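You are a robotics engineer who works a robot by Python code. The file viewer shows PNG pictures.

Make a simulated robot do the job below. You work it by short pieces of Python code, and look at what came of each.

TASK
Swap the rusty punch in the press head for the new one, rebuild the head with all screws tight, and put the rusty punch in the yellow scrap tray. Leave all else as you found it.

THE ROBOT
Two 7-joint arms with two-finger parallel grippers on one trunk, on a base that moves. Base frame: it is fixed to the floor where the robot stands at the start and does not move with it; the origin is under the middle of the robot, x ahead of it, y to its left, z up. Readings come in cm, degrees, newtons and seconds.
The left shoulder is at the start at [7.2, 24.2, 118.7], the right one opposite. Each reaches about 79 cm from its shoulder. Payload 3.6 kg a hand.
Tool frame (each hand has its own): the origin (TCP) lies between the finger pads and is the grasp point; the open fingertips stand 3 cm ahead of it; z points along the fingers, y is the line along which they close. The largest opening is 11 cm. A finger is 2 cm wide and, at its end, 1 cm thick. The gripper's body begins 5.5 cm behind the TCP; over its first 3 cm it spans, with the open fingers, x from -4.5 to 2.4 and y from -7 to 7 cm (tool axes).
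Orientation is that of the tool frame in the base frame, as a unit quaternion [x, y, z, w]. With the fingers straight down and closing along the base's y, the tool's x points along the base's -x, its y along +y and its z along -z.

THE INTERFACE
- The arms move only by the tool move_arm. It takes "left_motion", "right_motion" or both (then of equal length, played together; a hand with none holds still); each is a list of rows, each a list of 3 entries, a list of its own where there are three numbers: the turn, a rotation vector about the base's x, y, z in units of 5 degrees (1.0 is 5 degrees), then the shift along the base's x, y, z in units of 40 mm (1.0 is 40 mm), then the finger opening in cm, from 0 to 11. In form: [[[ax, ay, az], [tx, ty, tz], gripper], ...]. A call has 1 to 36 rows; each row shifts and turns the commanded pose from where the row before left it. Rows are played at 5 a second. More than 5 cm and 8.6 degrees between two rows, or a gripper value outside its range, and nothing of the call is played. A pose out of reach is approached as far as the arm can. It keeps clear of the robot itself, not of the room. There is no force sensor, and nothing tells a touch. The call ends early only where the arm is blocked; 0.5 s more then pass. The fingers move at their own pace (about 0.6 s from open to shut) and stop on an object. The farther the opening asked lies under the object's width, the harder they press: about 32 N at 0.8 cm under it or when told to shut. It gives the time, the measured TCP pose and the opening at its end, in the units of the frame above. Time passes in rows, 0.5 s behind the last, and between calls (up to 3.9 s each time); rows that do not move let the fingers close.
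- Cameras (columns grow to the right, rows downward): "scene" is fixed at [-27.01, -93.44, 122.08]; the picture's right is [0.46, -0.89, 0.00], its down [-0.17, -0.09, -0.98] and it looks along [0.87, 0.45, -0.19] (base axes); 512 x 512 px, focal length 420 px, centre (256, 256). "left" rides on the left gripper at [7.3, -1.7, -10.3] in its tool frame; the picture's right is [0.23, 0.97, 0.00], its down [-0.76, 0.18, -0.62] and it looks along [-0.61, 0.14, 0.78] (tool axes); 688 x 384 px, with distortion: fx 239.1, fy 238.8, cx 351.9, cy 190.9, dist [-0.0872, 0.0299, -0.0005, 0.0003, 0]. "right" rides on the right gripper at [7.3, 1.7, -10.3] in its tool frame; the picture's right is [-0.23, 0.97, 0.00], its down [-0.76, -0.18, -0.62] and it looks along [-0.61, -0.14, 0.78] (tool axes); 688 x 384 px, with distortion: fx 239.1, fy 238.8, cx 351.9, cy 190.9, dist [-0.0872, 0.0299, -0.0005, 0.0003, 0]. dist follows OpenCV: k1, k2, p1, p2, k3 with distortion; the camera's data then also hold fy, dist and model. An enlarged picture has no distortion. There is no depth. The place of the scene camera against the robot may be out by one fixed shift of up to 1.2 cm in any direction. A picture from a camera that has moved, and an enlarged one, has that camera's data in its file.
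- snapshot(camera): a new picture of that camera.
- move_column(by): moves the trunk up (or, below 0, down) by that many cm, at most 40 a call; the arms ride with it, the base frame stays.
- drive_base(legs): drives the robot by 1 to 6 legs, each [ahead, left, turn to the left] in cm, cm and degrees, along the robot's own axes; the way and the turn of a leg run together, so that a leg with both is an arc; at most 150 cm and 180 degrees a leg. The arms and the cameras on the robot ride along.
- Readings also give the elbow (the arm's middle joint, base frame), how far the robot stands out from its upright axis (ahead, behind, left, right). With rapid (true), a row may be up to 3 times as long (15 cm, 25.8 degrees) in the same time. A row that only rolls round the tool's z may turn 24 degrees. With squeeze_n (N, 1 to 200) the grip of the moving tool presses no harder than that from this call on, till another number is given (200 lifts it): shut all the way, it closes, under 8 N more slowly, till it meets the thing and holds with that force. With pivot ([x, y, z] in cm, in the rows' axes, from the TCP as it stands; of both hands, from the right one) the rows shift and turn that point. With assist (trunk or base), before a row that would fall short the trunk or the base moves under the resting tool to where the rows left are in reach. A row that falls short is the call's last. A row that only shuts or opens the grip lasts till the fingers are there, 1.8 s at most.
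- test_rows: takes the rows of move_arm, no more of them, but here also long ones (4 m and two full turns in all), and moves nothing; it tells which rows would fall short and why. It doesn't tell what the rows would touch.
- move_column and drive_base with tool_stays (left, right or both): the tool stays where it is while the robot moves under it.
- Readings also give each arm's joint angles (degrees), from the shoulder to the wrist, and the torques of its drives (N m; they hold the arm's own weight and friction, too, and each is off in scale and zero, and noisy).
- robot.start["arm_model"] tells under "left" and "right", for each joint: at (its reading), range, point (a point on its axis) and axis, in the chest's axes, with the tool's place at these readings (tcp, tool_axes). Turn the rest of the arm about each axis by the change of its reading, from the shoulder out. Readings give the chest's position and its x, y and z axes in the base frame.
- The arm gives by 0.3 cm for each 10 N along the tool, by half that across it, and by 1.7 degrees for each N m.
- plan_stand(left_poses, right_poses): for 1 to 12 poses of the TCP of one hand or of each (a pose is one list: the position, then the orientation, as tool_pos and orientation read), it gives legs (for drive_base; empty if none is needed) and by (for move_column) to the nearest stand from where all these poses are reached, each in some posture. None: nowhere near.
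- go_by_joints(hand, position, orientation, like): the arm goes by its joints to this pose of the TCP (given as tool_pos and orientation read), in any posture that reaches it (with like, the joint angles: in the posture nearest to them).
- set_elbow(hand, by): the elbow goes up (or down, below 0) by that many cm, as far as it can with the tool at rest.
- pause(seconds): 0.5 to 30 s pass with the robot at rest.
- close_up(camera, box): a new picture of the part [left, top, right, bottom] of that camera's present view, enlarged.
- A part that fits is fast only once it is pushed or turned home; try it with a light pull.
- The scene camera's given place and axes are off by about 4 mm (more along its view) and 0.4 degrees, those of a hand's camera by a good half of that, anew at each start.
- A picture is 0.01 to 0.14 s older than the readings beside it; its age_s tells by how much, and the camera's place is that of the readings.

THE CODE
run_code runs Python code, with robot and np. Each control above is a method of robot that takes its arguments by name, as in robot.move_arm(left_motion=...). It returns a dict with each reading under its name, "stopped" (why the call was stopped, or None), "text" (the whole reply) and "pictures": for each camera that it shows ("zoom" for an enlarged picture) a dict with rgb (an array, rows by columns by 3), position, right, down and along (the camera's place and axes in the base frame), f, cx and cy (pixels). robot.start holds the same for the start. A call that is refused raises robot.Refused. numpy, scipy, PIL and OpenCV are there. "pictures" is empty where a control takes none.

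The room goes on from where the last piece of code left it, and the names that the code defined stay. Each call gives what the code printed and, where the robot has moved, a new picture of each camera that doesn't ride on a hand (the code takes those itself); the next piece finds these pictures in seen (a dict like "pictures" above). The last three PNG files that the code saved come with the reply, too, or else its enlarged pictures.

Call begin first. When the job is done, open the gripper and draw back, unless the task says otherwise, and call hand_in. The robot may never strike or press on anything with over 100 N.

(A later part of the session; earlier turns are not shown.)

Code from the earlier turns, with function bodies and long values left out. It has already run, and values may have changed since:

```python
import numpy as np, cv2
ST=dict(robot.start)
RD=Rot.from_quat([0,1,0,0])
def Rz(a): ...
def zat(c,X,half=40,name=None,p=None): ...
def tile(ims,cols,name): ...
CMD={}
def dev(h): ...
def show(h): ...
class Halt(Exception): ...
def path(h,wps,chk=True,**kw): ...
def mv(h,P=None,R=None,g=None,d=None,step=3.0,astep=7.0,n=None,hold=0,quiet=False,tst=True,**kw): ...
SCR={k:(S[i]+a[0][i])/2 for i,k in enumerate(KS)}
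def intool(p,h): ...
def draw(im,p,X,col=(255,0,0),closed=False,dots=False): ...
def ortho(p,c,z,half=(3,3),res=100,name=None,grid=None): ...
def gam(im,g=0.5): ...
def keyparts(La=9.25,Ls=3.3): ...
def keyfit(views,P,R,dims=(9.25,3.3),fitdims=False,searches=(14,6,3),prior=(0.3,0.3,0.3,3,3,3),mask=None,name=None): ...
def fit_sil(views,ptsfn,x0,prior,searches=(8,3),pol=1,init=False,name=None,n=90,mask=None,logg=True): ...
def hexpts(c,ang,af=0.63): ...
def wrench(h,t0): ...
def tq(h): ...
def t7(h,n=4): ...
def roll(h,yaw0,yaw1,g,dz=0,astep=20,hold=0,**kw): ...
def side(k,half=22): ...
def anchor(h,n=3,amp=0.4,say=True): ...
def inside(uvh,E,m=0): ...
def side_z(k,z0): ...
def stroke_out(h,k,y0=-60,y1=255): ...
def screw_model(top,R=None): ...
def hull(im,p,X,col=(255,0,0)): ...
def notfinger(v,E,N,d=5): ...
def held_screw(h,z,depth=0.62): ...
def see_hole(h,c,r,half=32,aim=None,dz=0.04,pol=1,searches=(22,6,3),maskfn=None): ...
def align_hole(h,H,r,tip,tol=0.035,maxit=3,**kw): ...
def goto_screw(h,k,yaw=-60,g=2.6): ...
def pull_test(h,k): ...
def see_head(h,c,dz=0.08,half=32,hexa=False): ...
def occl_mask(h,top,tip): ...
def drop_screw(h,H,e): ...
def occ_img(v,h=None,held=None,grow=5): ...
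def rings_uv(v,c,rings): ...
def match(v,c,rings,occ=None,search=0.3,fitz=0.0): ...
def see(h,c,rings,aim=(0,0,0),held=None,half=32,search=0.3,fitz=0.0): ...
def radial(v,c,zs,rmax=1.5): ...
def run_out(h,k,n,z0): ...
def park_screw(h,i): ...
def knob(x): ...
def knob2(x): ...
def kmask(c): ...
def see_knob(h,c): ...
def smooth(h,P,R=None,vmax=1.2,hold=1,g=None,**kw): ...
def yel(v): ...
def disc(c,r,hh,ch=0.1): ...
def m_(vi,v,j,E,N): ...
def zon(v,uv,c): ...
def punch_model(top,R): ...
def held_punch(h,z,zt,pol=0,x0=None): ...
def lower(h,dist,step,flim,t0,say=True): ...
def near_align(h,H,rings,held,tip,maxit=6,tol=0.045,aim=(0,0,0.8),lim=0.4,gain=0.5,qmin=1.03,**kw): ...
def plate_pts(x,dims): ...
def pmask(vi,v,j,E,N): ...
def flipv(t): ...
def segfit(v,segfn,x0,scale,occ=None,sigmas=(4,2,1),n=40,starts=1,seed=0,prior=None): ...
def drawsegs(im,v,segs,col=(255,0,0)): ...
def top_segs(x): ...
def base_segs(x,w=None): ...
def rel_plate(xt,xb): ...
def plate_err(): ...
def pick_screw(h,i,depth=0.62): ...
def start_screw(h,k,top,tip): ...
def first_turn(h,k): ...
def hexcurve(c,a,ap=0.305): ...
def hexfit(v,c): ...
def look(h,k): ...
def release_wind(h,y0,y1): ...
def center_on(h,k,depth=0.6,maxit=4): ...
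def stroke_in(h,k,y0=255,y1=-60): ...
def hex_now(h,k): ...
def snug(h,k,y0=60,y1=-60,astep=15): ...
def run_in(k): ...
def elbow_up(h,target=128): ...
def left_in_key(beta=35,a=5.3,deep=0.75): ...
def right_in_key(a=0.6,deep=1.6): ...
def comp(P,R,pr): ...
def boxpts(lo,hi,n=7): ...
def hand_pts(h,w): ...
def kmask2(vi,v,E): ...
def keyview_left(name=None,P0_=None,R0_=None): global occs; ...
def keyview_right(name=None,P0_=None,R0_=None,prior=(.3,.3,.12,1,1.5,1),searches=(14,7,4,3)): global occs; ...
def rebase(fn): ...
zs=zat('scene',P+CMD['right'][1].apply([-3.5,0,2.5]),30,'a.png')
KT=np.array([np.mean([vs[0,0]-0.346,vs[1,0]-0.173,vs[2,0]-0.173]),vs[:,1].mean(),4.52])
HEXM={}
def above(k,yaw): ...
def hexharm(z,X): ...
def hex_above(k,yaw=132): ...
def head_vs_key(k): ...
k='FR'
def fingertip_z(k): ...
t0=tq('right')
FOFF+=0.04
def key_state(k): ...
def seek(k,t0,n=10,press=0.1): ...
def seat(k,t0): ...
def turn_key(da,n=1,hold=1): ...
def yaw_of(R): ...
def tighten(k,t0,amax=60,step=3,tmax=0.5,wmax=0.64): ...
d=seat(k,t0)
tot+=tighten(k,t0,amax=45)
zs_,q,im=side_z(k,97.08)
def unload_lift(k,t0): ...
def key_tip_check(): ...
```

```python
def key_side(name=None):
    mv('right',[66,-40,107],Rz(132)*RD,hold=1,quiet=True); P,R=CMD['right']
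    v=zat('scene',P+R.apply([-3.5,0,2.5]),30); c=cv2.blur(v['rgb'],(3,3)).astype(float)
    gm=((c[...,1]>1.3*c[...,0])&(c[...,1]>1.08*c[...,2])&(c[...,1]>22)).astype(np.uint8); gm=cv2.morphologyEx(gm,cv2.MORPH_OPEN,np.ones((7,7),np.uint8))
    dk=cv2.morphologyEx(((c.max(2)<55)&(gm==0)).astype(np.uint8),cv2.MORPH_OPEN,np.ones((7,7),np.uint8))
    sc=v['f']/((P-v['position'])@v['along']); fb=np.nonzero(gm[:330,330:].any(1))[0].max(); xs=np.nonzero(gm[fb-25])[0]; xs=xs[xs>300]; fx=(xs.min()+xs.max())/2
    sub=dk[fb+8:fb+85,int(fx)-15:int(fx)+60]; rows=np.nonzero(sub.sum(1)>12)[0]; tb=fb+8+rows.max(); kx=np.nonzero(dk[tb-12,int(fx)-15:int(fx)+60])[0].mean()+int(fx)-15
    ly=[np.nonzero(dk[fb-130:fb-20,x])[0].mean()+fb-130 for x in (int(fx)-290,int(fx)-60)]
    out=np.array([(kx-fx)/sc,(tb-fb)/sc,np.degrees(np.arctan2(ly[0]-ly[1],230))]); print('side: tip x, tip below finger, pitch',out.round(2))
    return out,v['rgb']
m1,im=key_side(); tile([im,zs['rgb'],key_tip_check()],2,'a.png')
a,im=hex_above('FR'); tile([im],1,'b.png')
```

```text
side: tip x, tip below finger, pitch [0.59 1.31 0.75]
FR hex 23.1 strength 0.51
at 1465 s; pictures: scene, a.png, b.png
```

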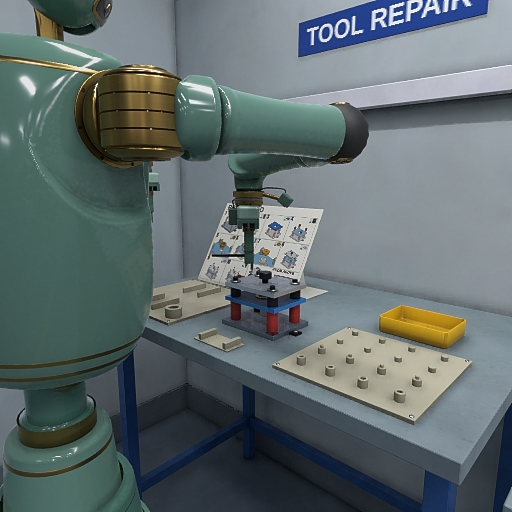

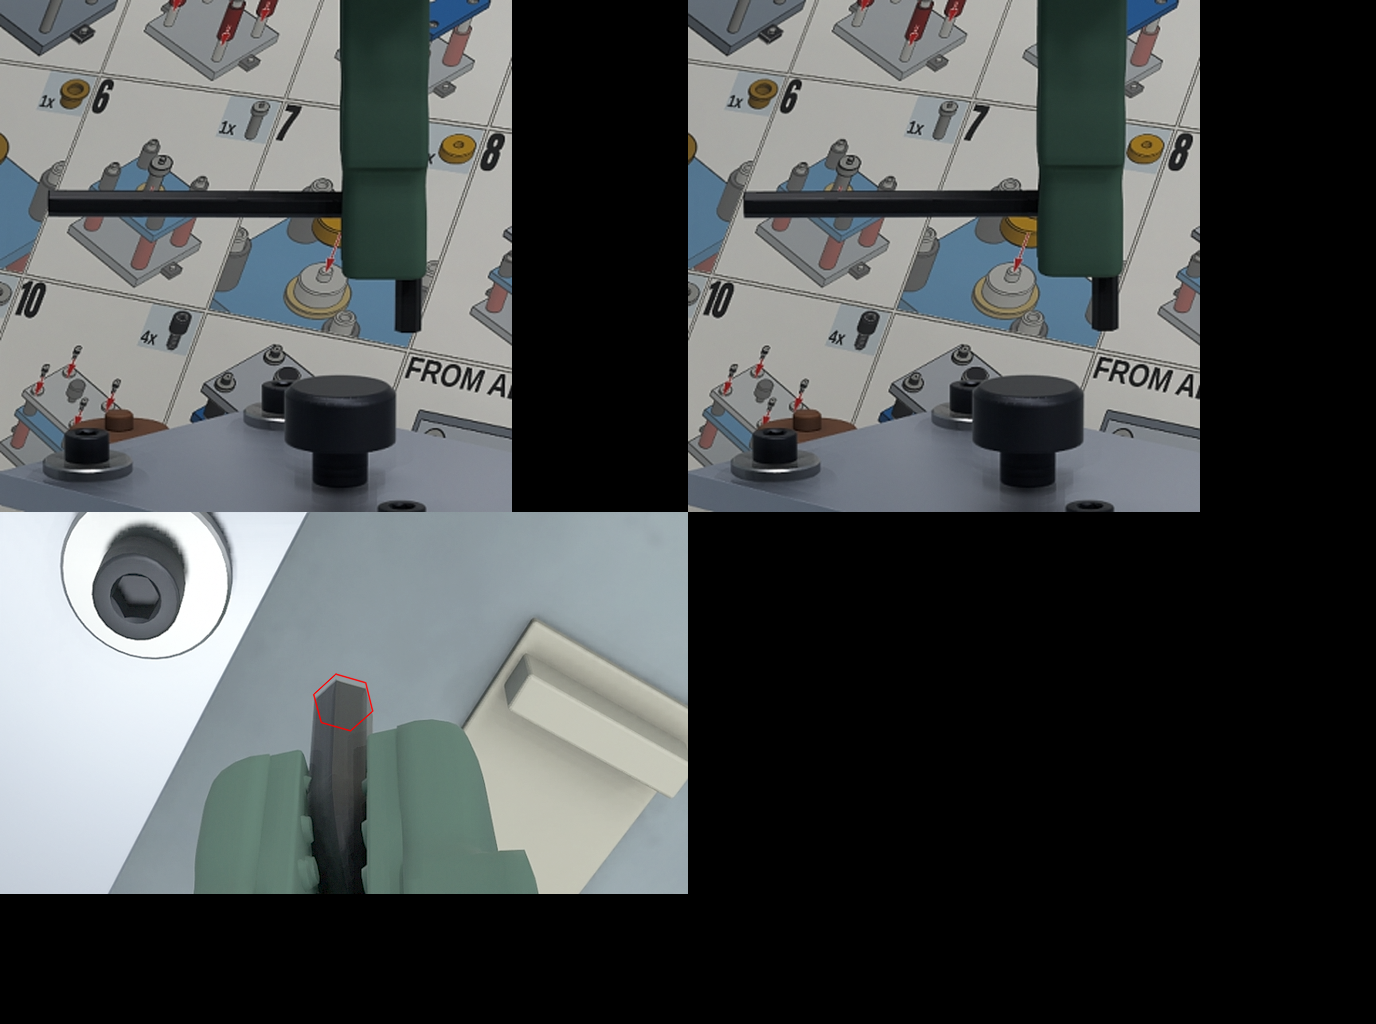

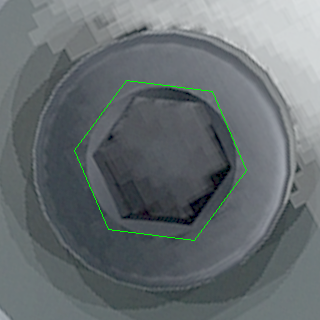

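```python
import inspect
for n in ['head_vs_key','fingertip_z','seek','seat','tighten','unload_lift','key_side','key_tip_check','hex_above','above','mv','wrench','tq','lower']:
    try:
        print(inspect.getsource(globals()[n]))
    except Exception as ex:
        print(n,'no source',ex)
print(HEXM,KT,FOFF,SCR)
print(CMD)
```

```text
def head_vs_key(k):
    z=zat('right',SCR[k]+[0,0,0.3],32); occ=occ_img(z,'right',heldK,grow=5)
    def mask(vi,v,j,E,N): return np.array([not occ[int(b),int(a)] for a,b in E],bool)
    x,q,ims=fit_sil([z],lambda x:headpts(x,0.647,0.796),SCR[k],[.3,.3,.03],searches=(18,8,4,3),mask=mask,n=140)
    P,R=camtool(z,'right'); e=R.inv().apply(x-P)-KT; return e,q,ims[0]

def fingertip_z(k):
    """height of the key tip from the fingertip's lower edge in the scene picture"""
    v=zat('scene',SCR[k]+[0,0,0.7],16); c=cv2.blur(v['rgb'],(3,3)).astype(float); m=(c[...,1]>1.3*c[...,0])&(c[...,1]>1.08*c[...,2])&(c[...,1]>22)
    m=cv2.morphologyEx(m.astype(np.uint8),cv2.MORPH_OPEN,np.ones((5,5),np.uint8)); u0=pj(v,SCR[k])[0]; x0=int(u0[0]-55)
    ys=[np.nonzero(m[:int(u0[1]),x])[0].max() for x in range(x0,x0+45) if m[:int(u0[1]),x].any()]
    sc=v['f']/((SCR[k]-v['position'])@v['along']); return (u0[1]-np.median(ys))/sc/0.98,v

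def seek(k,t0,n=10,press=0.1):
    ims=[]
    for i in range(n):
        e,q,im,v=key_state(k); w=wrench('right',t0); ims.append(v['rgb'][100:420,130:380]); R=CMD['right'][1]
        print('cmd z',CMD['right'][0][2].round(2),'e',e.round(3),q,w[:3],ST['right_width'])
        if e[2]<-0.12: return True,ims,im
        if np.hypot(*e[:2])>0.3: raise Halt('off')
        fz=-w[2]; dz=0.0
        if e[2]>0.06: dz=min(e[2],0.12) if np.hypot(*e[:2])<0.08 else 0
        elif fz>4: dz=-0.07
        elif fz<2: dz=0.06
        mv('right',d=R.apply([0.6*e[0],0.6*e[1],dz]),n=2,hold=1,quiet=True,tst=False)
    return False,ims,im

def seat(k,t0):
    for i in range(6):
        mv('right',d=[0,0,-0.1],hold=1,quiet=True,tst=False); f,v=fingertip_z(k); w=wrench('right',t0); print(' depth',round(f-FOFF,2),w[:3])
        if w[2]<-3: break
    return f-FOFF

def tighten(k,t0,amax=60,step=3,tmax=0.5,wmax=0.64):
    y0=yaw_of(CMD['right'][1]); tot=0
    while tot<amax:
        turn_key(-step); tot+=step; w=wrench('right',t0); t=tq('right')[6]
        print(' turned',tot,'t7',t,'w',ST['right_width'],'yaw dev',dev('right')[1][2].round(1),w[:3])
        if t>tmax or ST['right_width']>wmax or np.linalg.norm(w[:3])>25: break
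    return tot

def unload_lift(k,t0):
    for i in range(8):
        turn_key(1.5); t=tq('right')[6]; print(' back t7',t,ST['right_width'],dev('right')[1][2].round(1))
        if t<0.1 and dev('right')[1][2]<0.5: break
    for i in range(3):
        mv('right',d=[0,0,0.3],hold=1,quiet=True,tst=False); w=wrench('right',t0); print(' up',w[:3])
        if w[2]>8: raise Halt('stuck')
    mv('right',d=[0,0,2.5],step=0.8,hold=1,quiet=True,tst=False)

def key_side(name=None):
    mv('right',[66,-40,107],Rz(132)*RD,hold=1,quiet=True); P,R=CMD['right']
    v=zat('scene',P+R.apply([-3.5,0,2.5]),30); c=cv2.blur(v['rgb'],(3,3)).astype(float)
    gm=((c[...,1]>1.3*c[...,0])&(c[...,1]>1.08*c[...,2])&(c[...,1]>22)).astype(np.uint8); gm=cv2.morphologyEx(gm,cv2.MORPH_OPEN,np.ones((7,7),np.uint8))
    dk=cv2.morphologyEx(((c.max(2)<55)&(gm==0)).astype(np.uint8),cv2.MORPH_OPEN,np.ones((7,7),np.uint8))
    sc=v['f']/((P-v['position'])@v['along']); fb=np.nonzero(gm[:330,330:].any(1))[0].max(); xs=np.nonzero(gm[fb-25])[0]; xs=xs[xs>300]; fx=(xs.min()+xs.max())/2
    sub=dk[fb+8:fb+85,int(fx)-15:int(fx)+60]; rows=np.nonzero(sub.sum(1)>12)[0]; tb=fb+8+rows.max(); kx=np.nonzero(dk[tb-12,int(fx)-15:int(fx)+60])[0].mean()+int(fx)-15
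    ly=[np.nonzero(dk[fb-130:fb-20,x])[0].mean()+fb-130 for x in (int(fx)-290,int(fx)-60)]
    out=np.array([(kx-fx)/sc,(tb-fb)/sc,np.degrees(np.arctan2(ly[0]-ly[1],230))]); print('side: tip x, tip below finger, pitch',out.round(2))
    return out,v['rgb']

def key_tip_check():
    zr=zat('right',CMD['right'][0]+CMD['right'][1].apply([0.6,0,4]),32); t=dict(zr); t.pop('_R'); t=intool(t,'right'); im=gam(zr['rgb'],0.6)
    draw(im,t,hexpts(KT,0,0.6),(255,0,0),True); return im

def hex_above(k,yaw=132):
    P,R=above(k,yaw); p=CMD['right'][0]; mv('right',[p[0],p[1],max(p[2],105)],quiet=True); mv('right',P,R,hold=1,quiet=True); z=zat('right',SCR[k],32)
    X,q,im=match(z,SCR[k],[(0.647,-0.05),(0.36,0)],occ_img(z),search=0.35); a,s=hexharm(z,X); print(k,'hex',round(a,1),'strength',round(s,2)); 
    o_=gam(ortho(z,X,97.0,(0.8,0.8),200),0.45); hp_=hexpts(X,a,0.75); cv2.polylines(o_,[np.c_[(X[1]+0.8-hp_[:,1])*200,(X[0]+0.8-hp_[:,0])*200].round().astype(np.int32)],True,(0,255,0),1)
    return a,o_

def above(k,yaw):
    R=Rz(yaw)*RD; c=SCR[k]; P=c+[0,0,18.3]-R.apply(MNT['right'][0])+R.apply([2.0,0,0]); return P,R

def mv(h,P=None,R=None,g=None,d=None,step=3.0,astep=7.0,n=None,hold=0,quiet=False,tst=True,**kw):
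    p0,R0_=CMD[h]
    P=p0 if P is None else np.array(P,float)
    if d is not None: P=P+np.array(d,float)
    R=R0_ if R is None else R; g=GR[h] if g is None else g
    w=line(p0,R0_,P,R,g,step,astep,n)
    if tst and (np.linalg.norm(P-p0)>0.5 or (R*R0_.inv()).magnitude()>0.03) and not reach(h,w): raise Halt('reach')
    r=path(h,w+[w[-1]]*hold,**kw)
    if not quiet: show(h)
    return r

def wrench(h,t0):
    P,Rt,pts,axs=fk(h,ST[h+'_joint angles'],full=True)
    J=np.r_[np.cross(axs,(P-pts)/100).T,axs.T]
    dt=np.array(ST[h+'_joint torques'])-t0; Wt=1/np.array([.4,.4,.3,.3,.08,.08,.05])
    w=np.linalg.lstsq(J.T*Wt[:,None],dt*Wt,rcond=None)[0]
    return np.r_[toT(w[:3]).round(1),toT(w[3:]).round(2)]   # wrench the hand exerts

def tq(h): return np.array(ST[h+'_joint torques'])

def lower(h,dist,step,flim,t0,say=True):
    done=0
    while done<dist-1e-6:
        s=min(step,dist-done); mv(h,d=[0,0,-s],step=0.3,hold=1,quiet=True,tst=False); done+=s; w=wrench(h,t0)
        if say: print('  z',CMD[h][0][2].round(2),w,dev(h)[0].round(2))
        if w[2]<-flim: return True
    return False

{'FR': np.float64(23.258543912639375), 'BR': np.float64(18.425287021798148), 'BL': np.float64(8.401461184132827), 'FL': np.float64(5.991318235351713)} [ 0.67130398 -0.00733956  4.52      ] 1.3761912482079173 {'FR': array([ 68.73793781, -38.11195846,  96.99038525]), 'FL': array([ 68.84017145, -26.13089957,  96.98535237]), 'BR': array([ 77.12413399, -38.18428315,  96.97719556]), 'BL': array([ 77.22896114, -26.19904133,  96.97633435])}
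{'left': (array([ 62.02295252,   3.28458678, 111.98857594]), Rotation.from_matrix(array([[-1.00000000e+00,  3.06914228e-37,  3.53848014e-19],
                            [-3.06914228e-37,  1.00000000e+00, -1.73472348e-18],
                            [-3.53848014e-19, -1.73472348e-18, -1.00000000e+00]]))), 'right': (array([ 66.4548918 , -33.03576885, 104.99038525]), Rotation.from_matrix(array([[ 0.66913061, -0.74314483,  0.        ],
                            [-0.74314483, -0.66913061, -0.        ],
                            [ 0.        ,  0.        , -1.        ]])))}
at 1465 s; pictures: none, as the robot has not moved
```

```python
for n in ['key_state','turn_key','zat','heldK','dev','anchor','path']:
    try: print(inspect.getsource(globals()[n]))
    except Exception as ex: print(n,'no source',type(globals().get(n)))
KT[0]=0.61
k='BL'; Rk_=Rz(HEXM[k]+120)*RD
Pg=SCR[k]+[0,0,3]-Rk_.apply(KT); print(Pg)
mv('right',[Pg[0],Pg[1],106],Rk_,quiet=True)
mv('right',Pg,Rk_,hold=1)
e,q,im=head_vs_key(k); print(e,q)
v=zat('scene',SCR[k]+[0,0,1.5],40)
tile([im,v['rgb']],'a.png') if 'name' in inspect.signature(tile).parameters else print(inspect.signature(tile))
```

```text
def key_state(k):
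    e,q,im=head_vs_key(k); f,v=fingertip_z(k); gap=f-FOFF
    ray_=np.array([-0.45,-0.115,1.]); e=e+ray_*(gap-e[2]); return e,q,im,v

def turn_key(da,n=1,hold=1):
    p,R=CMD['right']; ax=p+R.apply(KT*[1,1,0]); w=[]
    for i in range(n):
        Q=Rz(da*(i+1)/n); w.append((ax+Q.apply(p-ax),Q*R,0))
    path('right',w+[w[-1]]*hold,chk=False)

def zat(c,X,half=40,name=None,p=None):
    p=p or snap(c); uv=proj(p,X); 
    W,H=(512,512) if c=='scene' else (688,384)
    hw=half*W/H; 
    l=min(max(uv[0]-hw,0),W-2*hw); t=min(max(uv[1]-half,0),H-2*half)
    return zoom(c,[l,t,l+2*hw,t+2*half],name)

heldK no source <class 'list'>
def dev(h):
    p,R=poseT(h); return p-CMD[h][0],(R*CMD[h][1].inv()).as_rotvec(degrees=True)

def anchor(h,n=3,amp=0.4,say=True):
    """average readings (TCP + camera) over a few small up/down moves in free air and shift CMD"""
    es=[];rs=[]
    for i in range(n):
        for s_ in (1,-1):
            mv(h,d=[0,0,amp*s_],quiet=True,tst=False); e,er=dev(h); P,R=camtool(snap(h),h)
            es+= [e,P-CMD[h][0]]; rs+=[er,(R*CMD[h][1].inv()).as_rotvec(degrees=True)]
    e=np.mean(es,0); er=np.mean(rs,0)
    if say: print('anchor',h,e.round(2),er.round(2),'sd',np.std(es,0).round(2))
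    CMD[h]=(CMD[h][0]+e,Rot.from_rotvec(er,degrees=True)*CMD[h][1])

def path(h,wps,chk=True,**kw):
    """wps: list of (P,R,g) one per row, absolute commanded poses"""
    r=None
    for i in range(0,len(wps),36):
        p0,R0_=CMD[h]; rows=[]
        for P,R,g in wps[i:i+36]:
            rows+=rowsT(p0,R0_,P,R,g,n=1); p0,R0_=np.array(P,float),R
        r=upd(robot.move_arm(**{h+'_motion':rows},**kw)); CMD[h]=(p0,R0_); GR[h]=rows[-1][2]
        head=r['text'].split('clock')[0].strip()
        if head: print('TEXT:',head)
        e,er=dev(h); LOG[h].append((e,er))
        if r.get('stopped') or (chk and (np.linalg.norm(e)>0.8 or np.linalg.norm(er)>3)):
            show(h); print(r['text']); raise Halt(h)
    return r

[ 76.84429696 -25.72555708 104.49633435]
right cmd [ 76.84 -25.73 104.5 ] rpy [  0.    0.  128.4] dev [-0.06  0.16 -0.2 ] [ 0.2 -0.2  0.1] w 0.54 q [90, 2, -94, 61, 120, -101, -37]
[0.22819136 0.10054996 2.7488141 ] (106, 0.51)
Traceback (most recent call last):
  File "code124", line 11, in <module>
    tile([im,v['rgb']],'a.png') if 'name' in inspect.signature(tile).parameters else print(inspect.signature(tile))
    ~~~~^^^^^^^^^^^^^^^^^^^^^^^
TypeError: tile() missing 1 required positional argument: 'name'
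at 1467 s; pictures: scene, 3107_zoom.png, 3109_zoom.png
```

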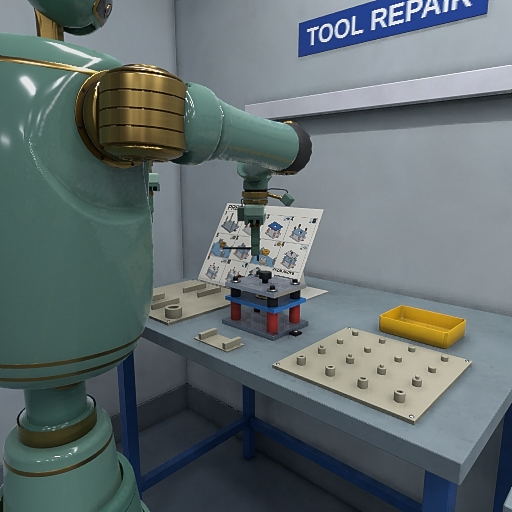

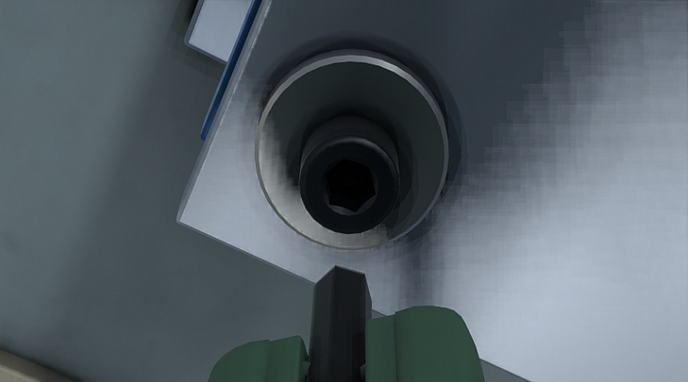

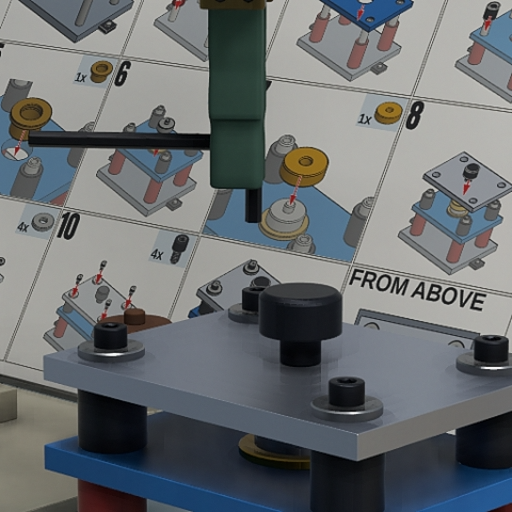

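```python
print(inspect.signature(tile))
mv('right',d=Rk_.apply([0.15,0.07,1.75]),step=0.8,hold=1,quiet=True)
e,q,im=head_vs_key(k); print(e,q)
kt=key_tip_check()
f0,v=fingertip_z(k); print('f0',f0,'FOFF if hand-cam',f0-e[2])
from PIL import Image
Image.fromarray(im).save('a.png'); Image.fromarray(kt).save('b.png'); Image.fromarray(v['rgb']).save('c.png')
```

```text
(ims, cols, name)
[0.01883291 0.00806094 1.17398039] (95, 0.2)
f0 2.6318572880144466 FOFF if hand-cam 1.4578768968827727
at 1468 s; pictures: scene, a.png, b.png, c.png
```

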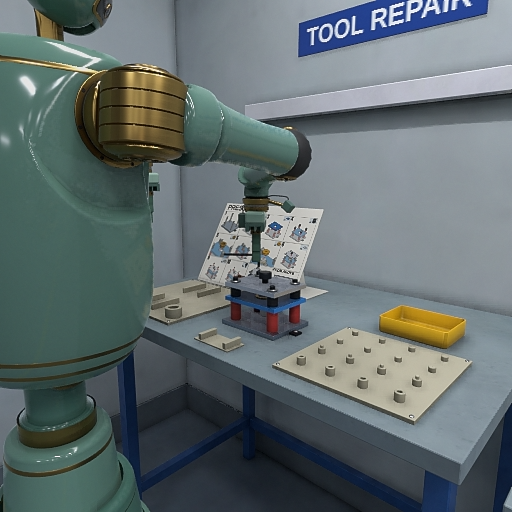

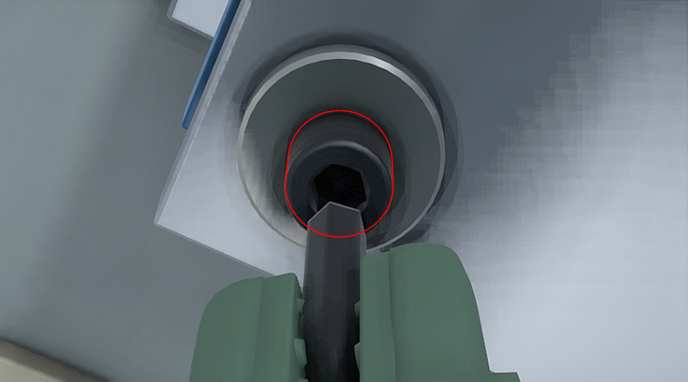

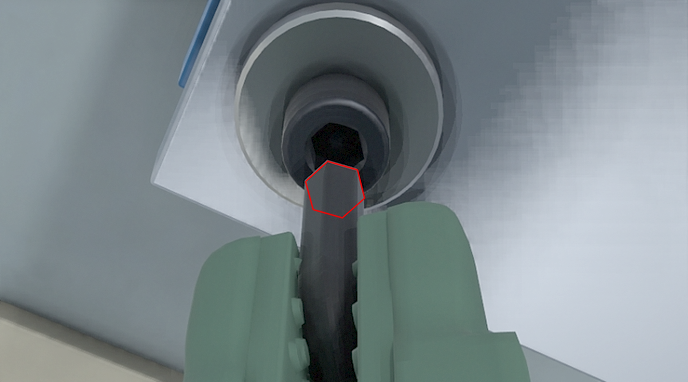

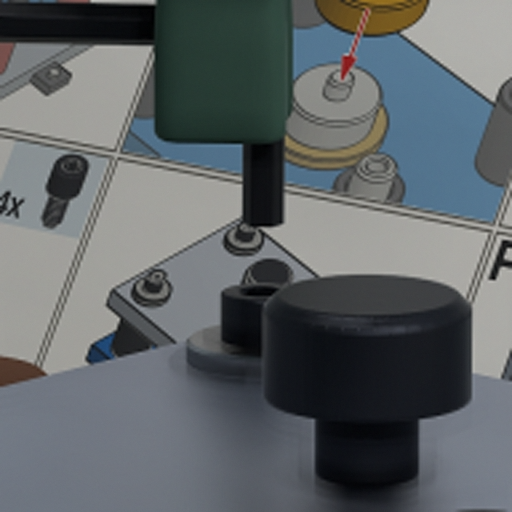

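```python
FOFF=1.458
mv('right',d=Rk_.apply(e*[.7,.7,1]-[0,0,0.3]),step=0.5,hold=1,quiet=True)
t0=tq('right')
ok,ims,im=seek(k,t0,8)
print(ok)
tile(ims[-4:],4,'a.png'); Image.fromarray(im).save('b.png')
```

```text
cmd z 101.87 e [-0.084 -0.022  0.278] (100, 0.47) [0. 0. 0.] 0.54
cmd z 101.87 e [-0.014 -0.091  0.328] (108, 0.54) [2.6 1.6 1.5] 0.54
cmd z 101.87 e [-0.034 -0.011  0.328] (102, 0.55) [-2.7 -2.7  1.1] 0.54
cmd z 101.75 e [0.057 0.023 0.261] (106, 0.61) [ 2.2  1.1 -0.2] 0.54
cmd z 101.63 e [ 0.013 -0.064  0.112] (105, 0.58) [-1.  -1.9  0.5] 0.54
cmd z 101.52 e [-0.023 -0.061 -0.004] (98, 0.51) [-1.6 -2.2  1. ] 0.54
cmd z 101.46 e [-0.02  -0.011 -0.021] (98, 0.58) [-3.  -2.6  0.6] 0.54
cmd z 101.4 e [-0.006 -0.019 -0.037] (97, 0.64) [-1.8 -2.9 -0.2] 0.54
False
at 1474 s; pictures: scene, a.png, b.png
```

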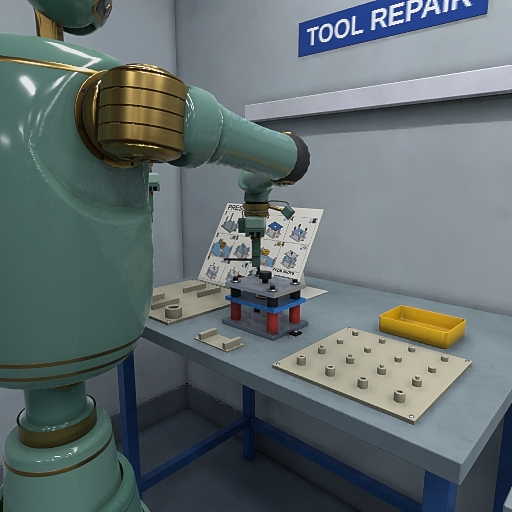

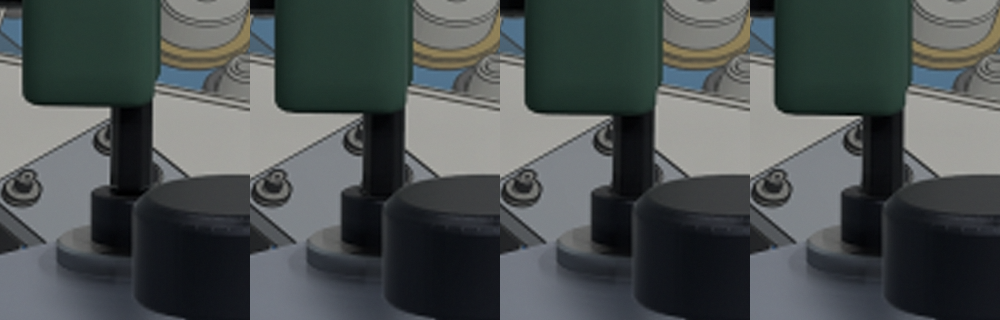

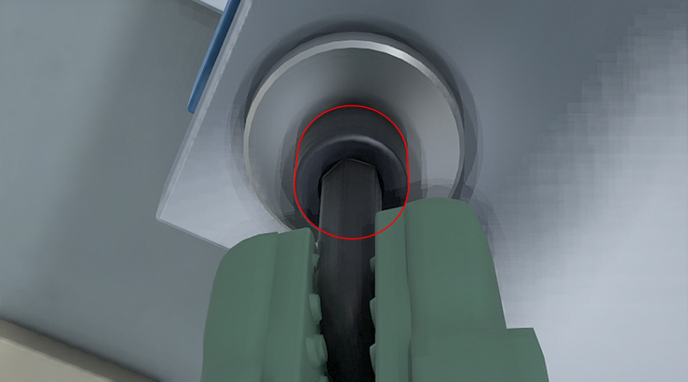

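```python
ok,ims,im=seek(k,t0,8)
print(ok)
if ok: print(seat(k,t0))
e,q,im,v=key_state(k); print(e)
Image.fromarray(v['rgb']).save('a.png'); Image.fromarray(im).save('b.png')
```

```text
cmd z 101.34 e [ 0.006  0.01  -0.153] (95, 0.57) [4.5 2.8 0.8] 0.54
True
 depth -0.2 [ 5.   3.2 -1.4]
 depth -0.35 [4.9 3.2 0.1]
 depth -0.39 [ 5.  3. -1.]
 depth -0.49 [-1.3 -1.6 -0.2]
 depth -0.49 [ 4.9  3.1 -5.1]
-0.4851846730559447
[ 0.01819079  0.02071281 -0.48518467]
at 1477 s; pictures: scene, a.png, b.png
```

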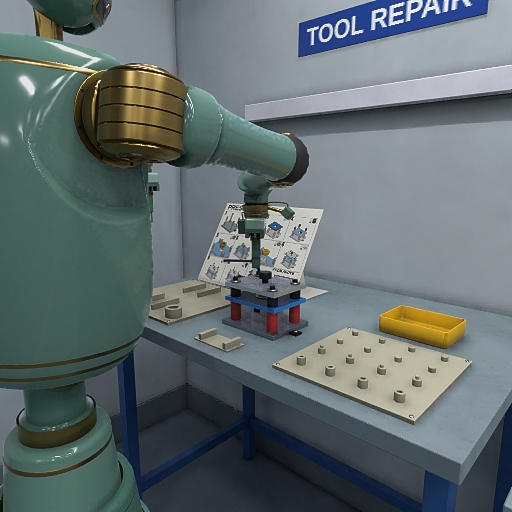

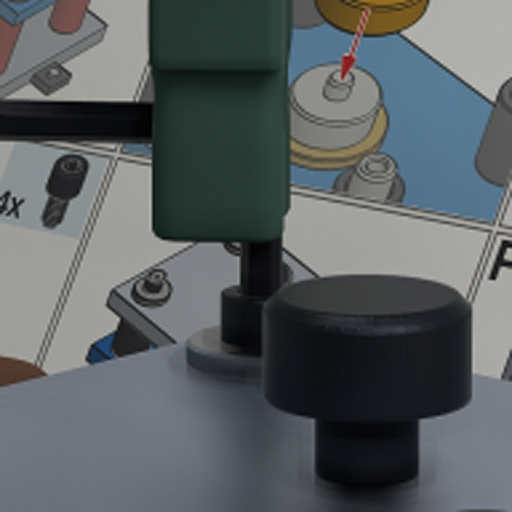

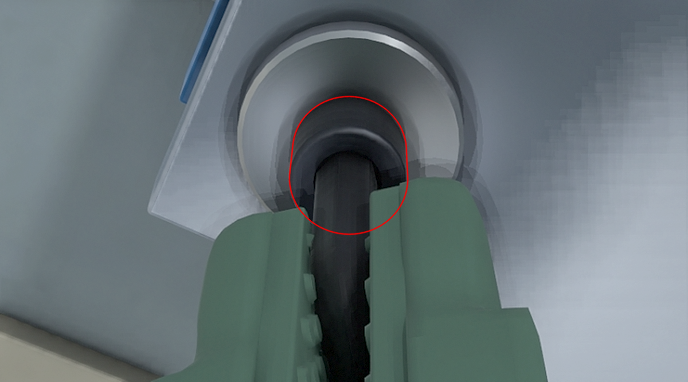

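```python
tot=tighten(k,t0,amax=66,step=3,tmax=0.55,wmax=0.64); print(tot, yaw_of(CMD['right'][1]))
v=zat('scene',SCR[k]+[0,0,1.0],30,'a.png')
z=zat('right',SCR[k]+[0,0,0.3],40); Image.fromarray(gam(z['rgb'],0.6)).save('b.png')
```

```text
turned 3 t7 0.04 w 0.54 yaw dev 0.3 [ 5.5  3.1 -5.3]
 turned 6 t7 0.09 w 0.54 yaw dev 0.4 [ 6.6  2.  -5.5]
 turned 9 t7 0.23 w 0.54 yaw dev 0.6 [ 8.2  3.  -5.4]
 turned 12 t7 0.25 w 0.54 yaw dev 0.9 [ 3.7  0.6 -4.9]
 turned 15 t7 0.19 w 0.54 yaw dev 0.6 [ 6.6  3.2 -4.2]
 turned 18 t7 0.25 w 0.53 yaw dev 0.7 [-0.3 -3.6 -4.3]
 turned 21 t7 0.23 w 0.53 yaw dev 0.5 [ 1.4 -0.5 -5. ]
 turned 24 t7 0.26 w 0.53 yaw dev 0.7 [ 2.2  0.1 -5.5]
 turned 27 t7 0.15 w 0.53 yaw dev 0.3 [ 9.6  4.4 -6.5]
 turned 30 t7 0.29 w 0.53 yaw dev 0.6 [ 5.3  1.8 -4.8]
 turned 33 t7 0.32 w 0.53 yaw dev 0.8 [ 1.7 -2.  -4.9]
 turned 36 t7 0.32 w 0.53 yaw dev 0.5 [ 5.5  1.6 -5.6]
 turned 39 t7 0.36 w 0.53 yaw dev 1.0 [ 4.5  0.9 -5.7]
 turned 42 t7 0.34 w 0.53 yaw dev 0.8 [ 3.6 -1.6 -4. ]
 turned 45 t7 0.34 w 0.53 yaw dev 1.1 [ 7.8  1.1 -5.4]
 turned 48 t7 0.35 w 0.53 yaw dev 0.9 [ 5.8 -0.7 -5.4]
 turned 51 t7 0.36 w 0.53 yaw dev 0.7 [ 8.9  4.1 -3.7]
 turned 54 t7 0.33 w 0.53 yaw dev 0.9 [ 2.4 -2.  -3. ]
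 turned 57 t7 0.41 w 0.53 yaw dev 0.8 [ 4.1  0.2 -3.7]
 turned 60 t7 0.4 w 0.53 yaw dev 0.8 [ 7.8  2.6 -3.4]
 turned 63 t7 0.42 w 0.53 yaw dev 0.7 [ 9.8  5.1 -4. ]
 turned 66 t7 0.4 w 0.54 yaw dev 0.9 [11.5  5.4 -4.7]
66 62.401461184132835
at 1488 s; pictures: scene, a.png, b.png
```

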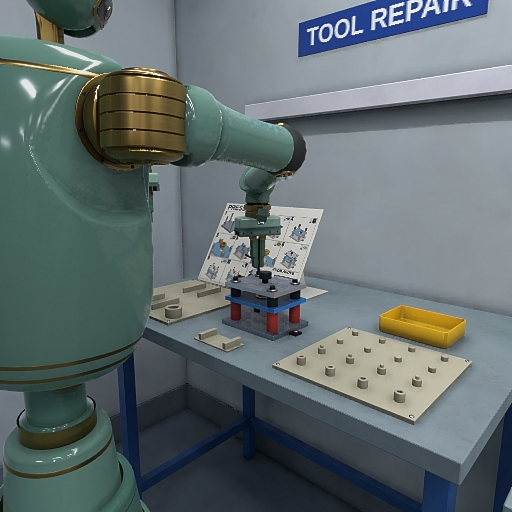

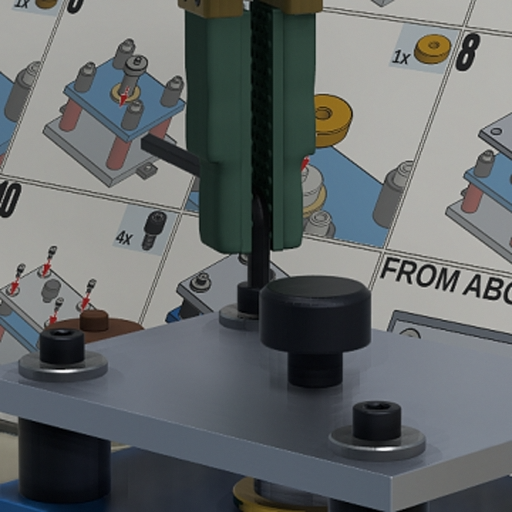

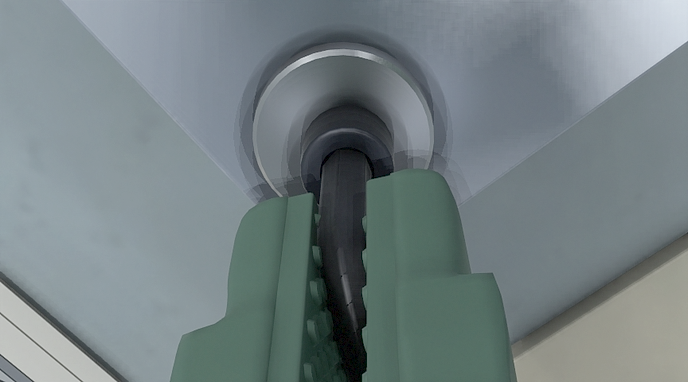

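```python
show('right')
tot2=tighten(k,t0,amax=39,step=3,tmax=0.58,wmax=0.64); print(tot2, yaw_of(CMD['right'][1]))
v=zat('scene',SCR[k]+[0,0,1.0],30,'a.png')
z=zat('right',SCR[k]+[0,0,0.3],40); Image.fromarray(gam(z['rgb'],0.6)).save('b.png')
```

```text
right cmd [ 77.63 -25.68 100.84] rpy [ 0.   0.  62.4] dev [-0.14 -0.01  0.2 ] [-0.2 -0.1  0.9] w 0.54 q [91, -1, -103, 56, 122, -92, 21]
 turned 3 t7 0.42 w 0.54 yaw dev 1.0 [10.1  4.2 -3.6]
 turned 6 t7 0.41 w 0.54 yaw dev 0.7 [ 7.5  1.4 -3.9]
 turned 9 t7 0.42 w 0.54 yaw dev 1.0 [ 7.6  2.3 -4.1]
 turned 12 t7 0.4 w 0.54 yaw dev 1.0 [ 8.1  2.  -4.8]
 turned 15 t7 0.49 w 0.54 yaw dev 1.1 [ 6.7  2.2 -3.8]
 turned 18 t7 0.55 w 0.56 yaw dev 1.5 [16.   7.6 -4.9]
 turned 21 t7 0.71 w 0.6 yaw dev 1.5 [10.8  2.7 -4.1]
21 41.40146118413281
at 1492 s; pictures: scene, a.png, b.png
```

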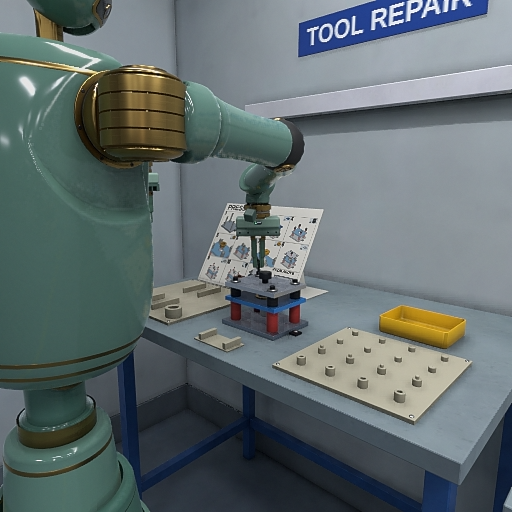

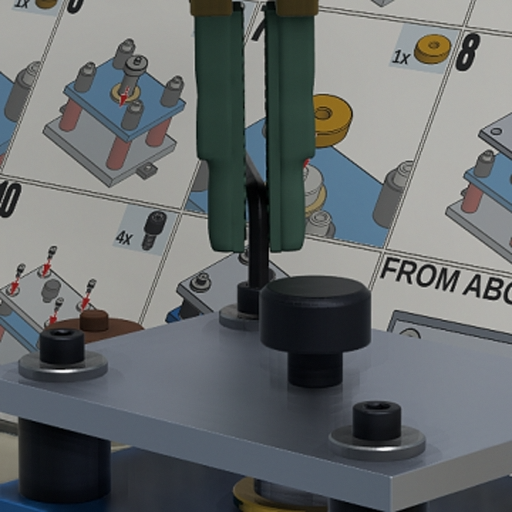

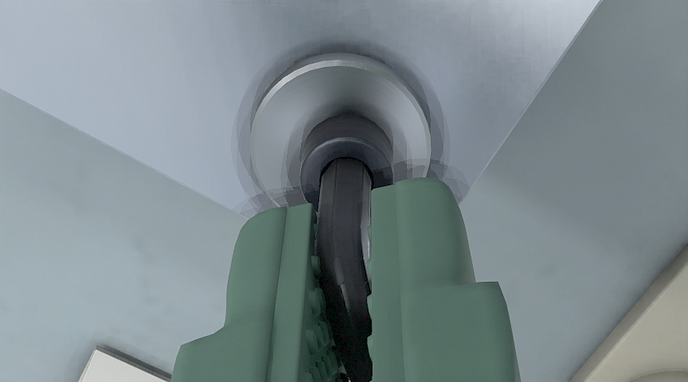

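```python
try:
    unload_lift(k,t0)
except Halt as ex: print('halt',ex)
show('right')
v=zat('scene',SCR[k]+[0,0,1.5],30,'a.png')
z=zat('right',SCR[k]+[0,0,0.3],40); Image.fromarray(gam(z['rgb'],0.6)).save('b.png')
```

```text
back t7 0.56 0.59 1.0
 back t7 0.38 0.57 0.8
 back t7 0.38 0.56 0.6
 back t7 0.09 0.55 0.2
 up [ 3.8 -2.1  4.1]
 up [ 6.7 -1.7  9.8]
halt stuck
right cmd [ 77.76 -25.77 101.44] rpy [ 0.   0.  47.4] dev [-0.1   0.04 -0.5 ] [-0.2 -0.1  0.3] w 0.55 q [92, -1, -106, 56, 124, -90, 36]
at 1495 s; pictures: scene, a.png, b.png
```

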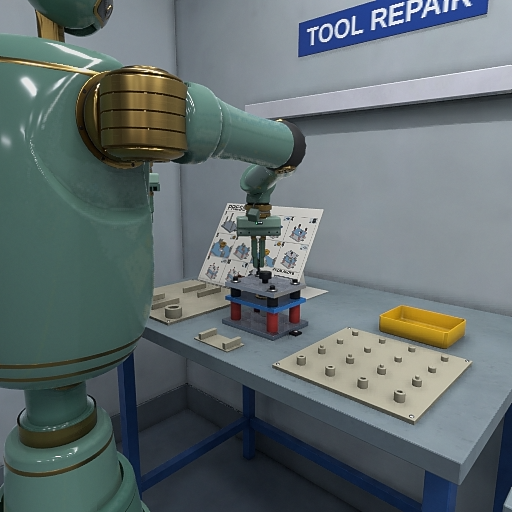

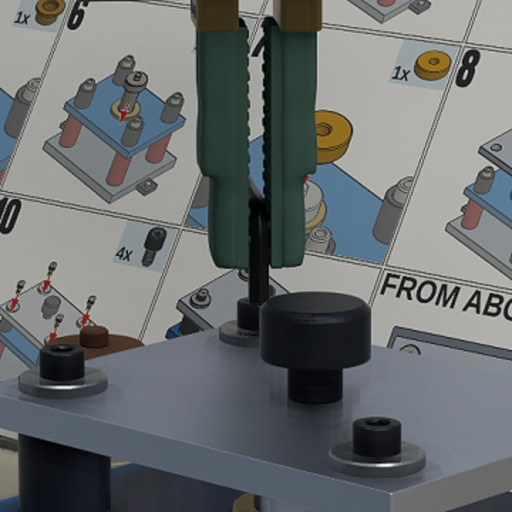

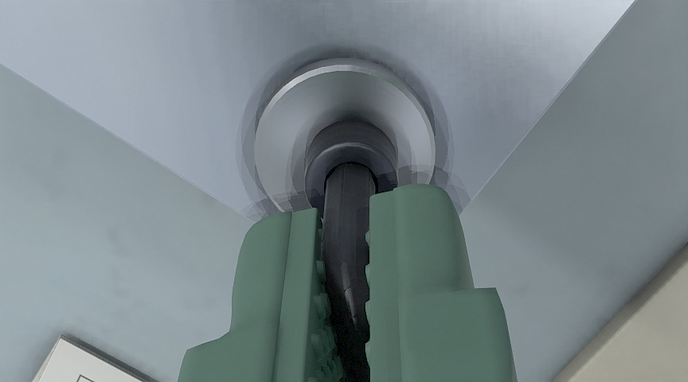

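```python
for i in range(2):
    turn_key(1.5); w=wrench('right',t0); print(tq('right')[6],ST['right_width'],w,dev('right')[0].round(2),dev('right')[1].round(1))
    if w[2]<4: break
e,q,im,v=key_state(k); print(e)
Image.fromarray(v['rgb']).save('a.png'); Image.fromarray(im).save('b.png')
```

```text
0.01 0.55 [11.3   5.6  -2.   -1.18  2.42 -0.  ] [ 0.06 -0.13  0.03] [-0.1 -0.1  0.2]
[-0.06574148  0.09771036  0.17843211]
at 1496 s; pictures: scene, a.png, b.png
```

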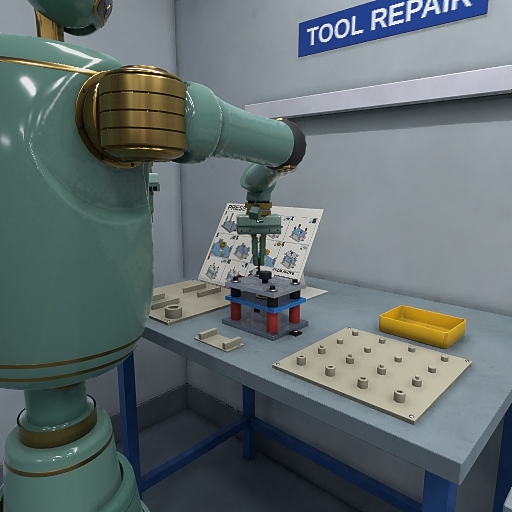

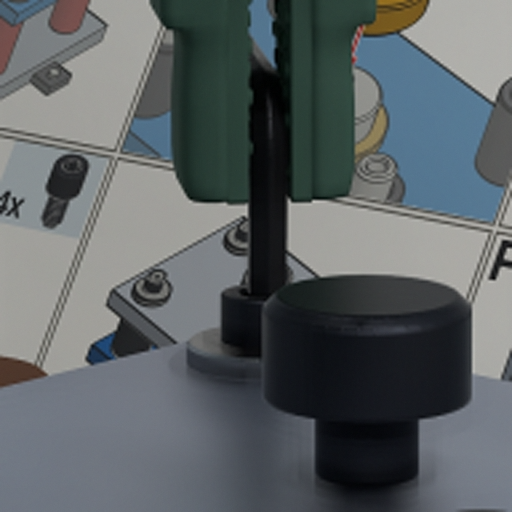

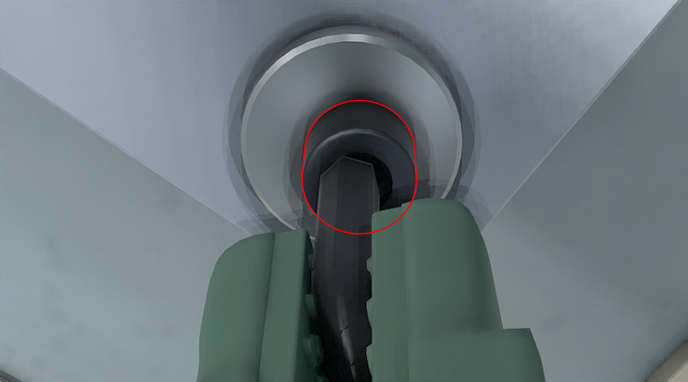

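```python
mv('right',d=[0,0,3.8],step=1.0,hold=1,quiet=True)
a,o_=hex_above('BL')
kt=key_tip_check()
out,sv=key_side()
print(ST['right_width'])
Image.fromarray(o_).save('a.png'); Image.fromarray(kt).save('b.png'); Image.fromarray(sv).save('c.png')
```

```text
BL hex 55.0 strength 0.67
side: tip x, tip below finger, pitch [0.62 1.31 1.  ]
0.52
at 1502 s; pictures: scene, a.png, b.png, c.png
```

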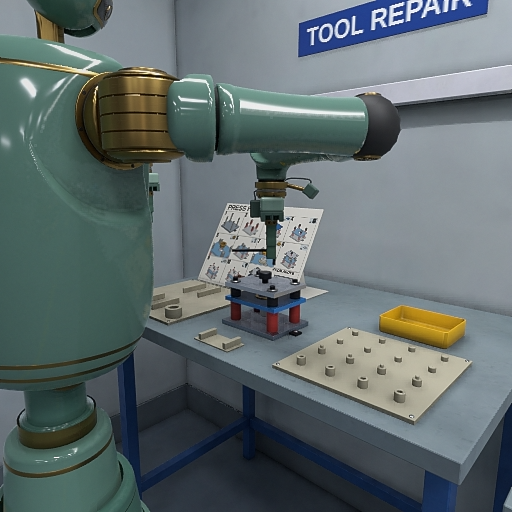

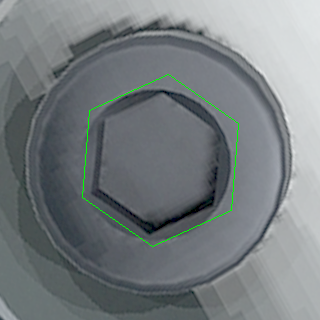

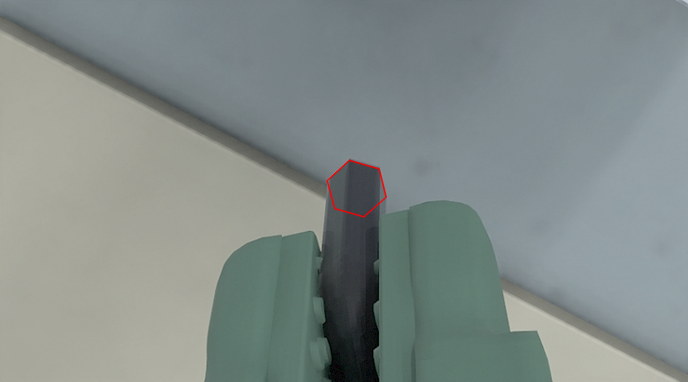

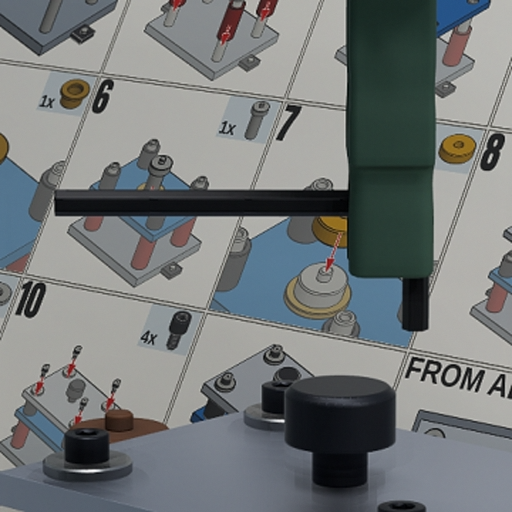

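```python
HEXT={'FR':23.1,'BL':55.0}
def approach(k):
    global FOFF,Rk_
    Rk_=Rz(HEXM[k]+120)*RD
    Pg=SCR[k]+[0,0,3]-Rk_.apply(KT)
    mv('right',[Pg[0],Pg[1],106],Rk_,quiet=True)
    mv('right',Pg,Rk_,hold=1,quiet=True)
    e,q,im=head_vs_key(k); print(e.round(2),q)
    mv('right',d=Rk_.apply([0.65*e[0],0.65*e[1],e[2]-1.05]),step=0.8,hold=1,quiet=True)
    e,q,im=head_vs_key(k); print(e.round(2),q)
    f0,v=fingertip_z(k); FOFF=f0-e[2]; print('FOFF',FOFF)
    Image.fromarray(im).save('a.png'); Image.fromarray(v['rgb']).save('c.png'); Image.fromarray(key_tip_check()).save('b.png')
    return e
k='BR'; e=approach(k); show('right')
```

```text
[ 0.06 -0.11  3.02] (116, 0.8)
[-0.11  0.02  1.03] (93, 0.35)
FOFF 1.3775511647078629
right cmd [ 76.74 -37.76 102.52] rpy [  0.    0.  138.4] dev [ 0.01 -0.17 -0.07] [-0.1 -0.1  0.2] w 0.52 q [86, 22, -91, 78, 115, -102, -50]
at 1505 s; pictures: scene, a.png, c.png, b.png
```

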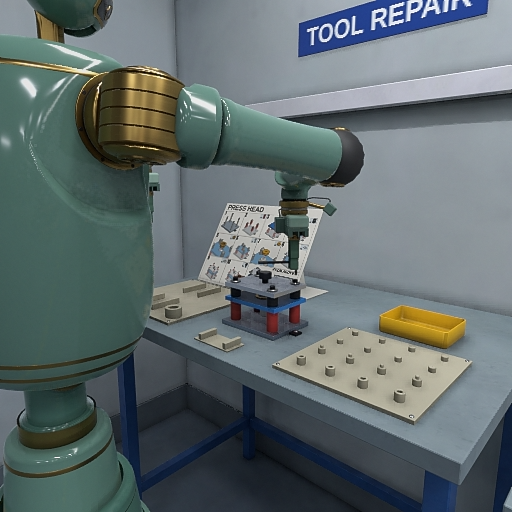

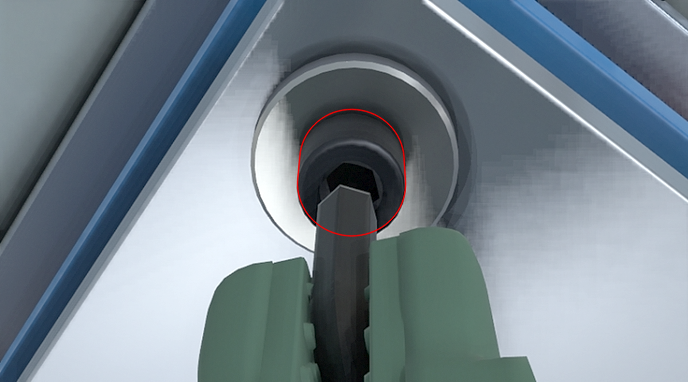

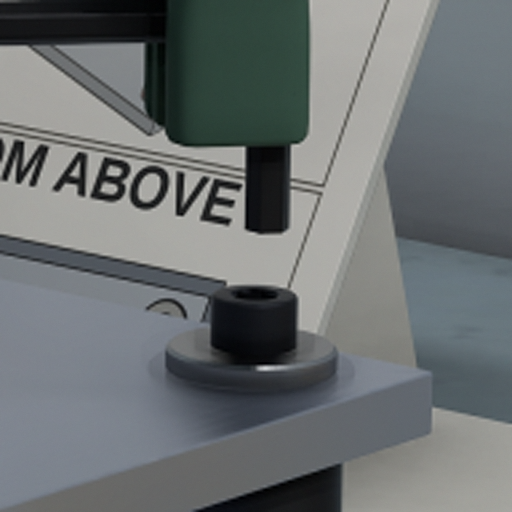

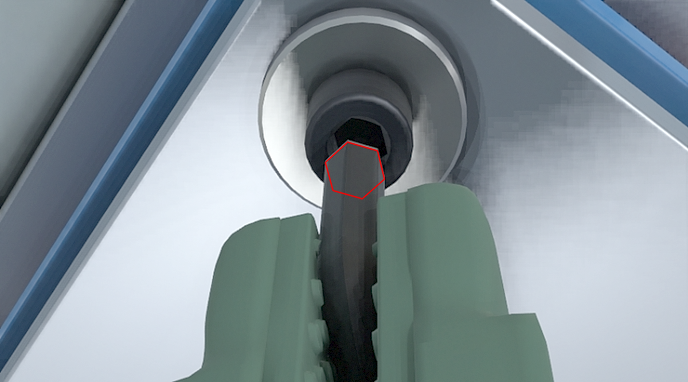

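```python
FOFF=1.41
mv('right',d=Rk_.apply([-0.11,0.02,0.7]),step=0.5,hold=1,quiet=True)
t0=tq('right')
ok,ims,im=seek(k,t0,12)
print(ok)
if ok: print(seat(k,t0))
e,q,im,v=key_state(k); print(e)
Image.fromarray(v['rgb']).save('a.png'); Image.fromarray(im).save('b.png')
zat('scene',SCR[k]+[-2,3,1.0],30,'c.png');
```

```text
cmd z 101.82 e [ 0.064 -0.09   0.293] (98, 0.55) [0. 0. 0.] 0.52
cmd z 101.82 e [-0.049  0.07   0.308] (87, 0.36) [ 4.   2.8 -0.2] 0.52
cmd z 101.82 e [0.129 0.004 0.293] (95, 0.56) [ 4.2  1.8 -0.4] 0.52
cmd z 101.82 e [ 0.125 -0.002  0.293] (101, 0.52) [ 4.1  2.8 -0.7] 0.52
cmd z 101.82 e [ 0.017 -0.079  0.277] (97, 0.48) [ 4.6  0.9 -1.3] 0.52
cmd z 101.82 e [-0.078 -0.037  0.277] (90, 0.54) [ 6.9  4.4 -0.1] 0.52
cmd z 101.82 e [-0.01   0.021  0.339] (94, 0.52) [ 4.8  2.8 -0.5] 0.52
cmd z 101.7 e [0.011 0.061 0.17 ] (90, 0.42) [ 5.3  4.  -1.1] 0.52
cmd z 101.58 e [0.006 0.005 0.108] (90, 0.46) [ 3.7  1.6 -0.4] 0.52
cmd z 101.48 e [ 0.019 -0.024  0.   ] (88, 0.5) [ 5.4  4.2 -1.1] 0.52
cmd z 101.42 e [ 0.002  0.03  -0.046] (87, 0.48) [ 2.7  2.2 -0.8] 0.52
cmd z 101.36 e [ 0.025  0.005 -0.092] (89, 0.46) [ 3.   0.3 -1.3] 0.52
False
[ 0.01214246  0.01418641 -0.07656083]
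Traceback (most recent call last):
  File "code134", line 9, in <module>
    zat('scene',SCR[k]+[-2,3,1.0],30,'c.png');
    ~~~^^^^^^^^^^^^^^^^^^^^^^^^^^^^^^^^^^^^^^
  File "code16", line 7, in zat
    return zoom(c,[l,t,l+2*hw,t+2*half],name)
  File "code29", line 12, in zoom
    if name: sv(p,name)
             ~~^^^^^^^^
TypeError: 'numpy.ndarray' object is not callable
at 1515 s; pictures: scene, a.png, b.png
```

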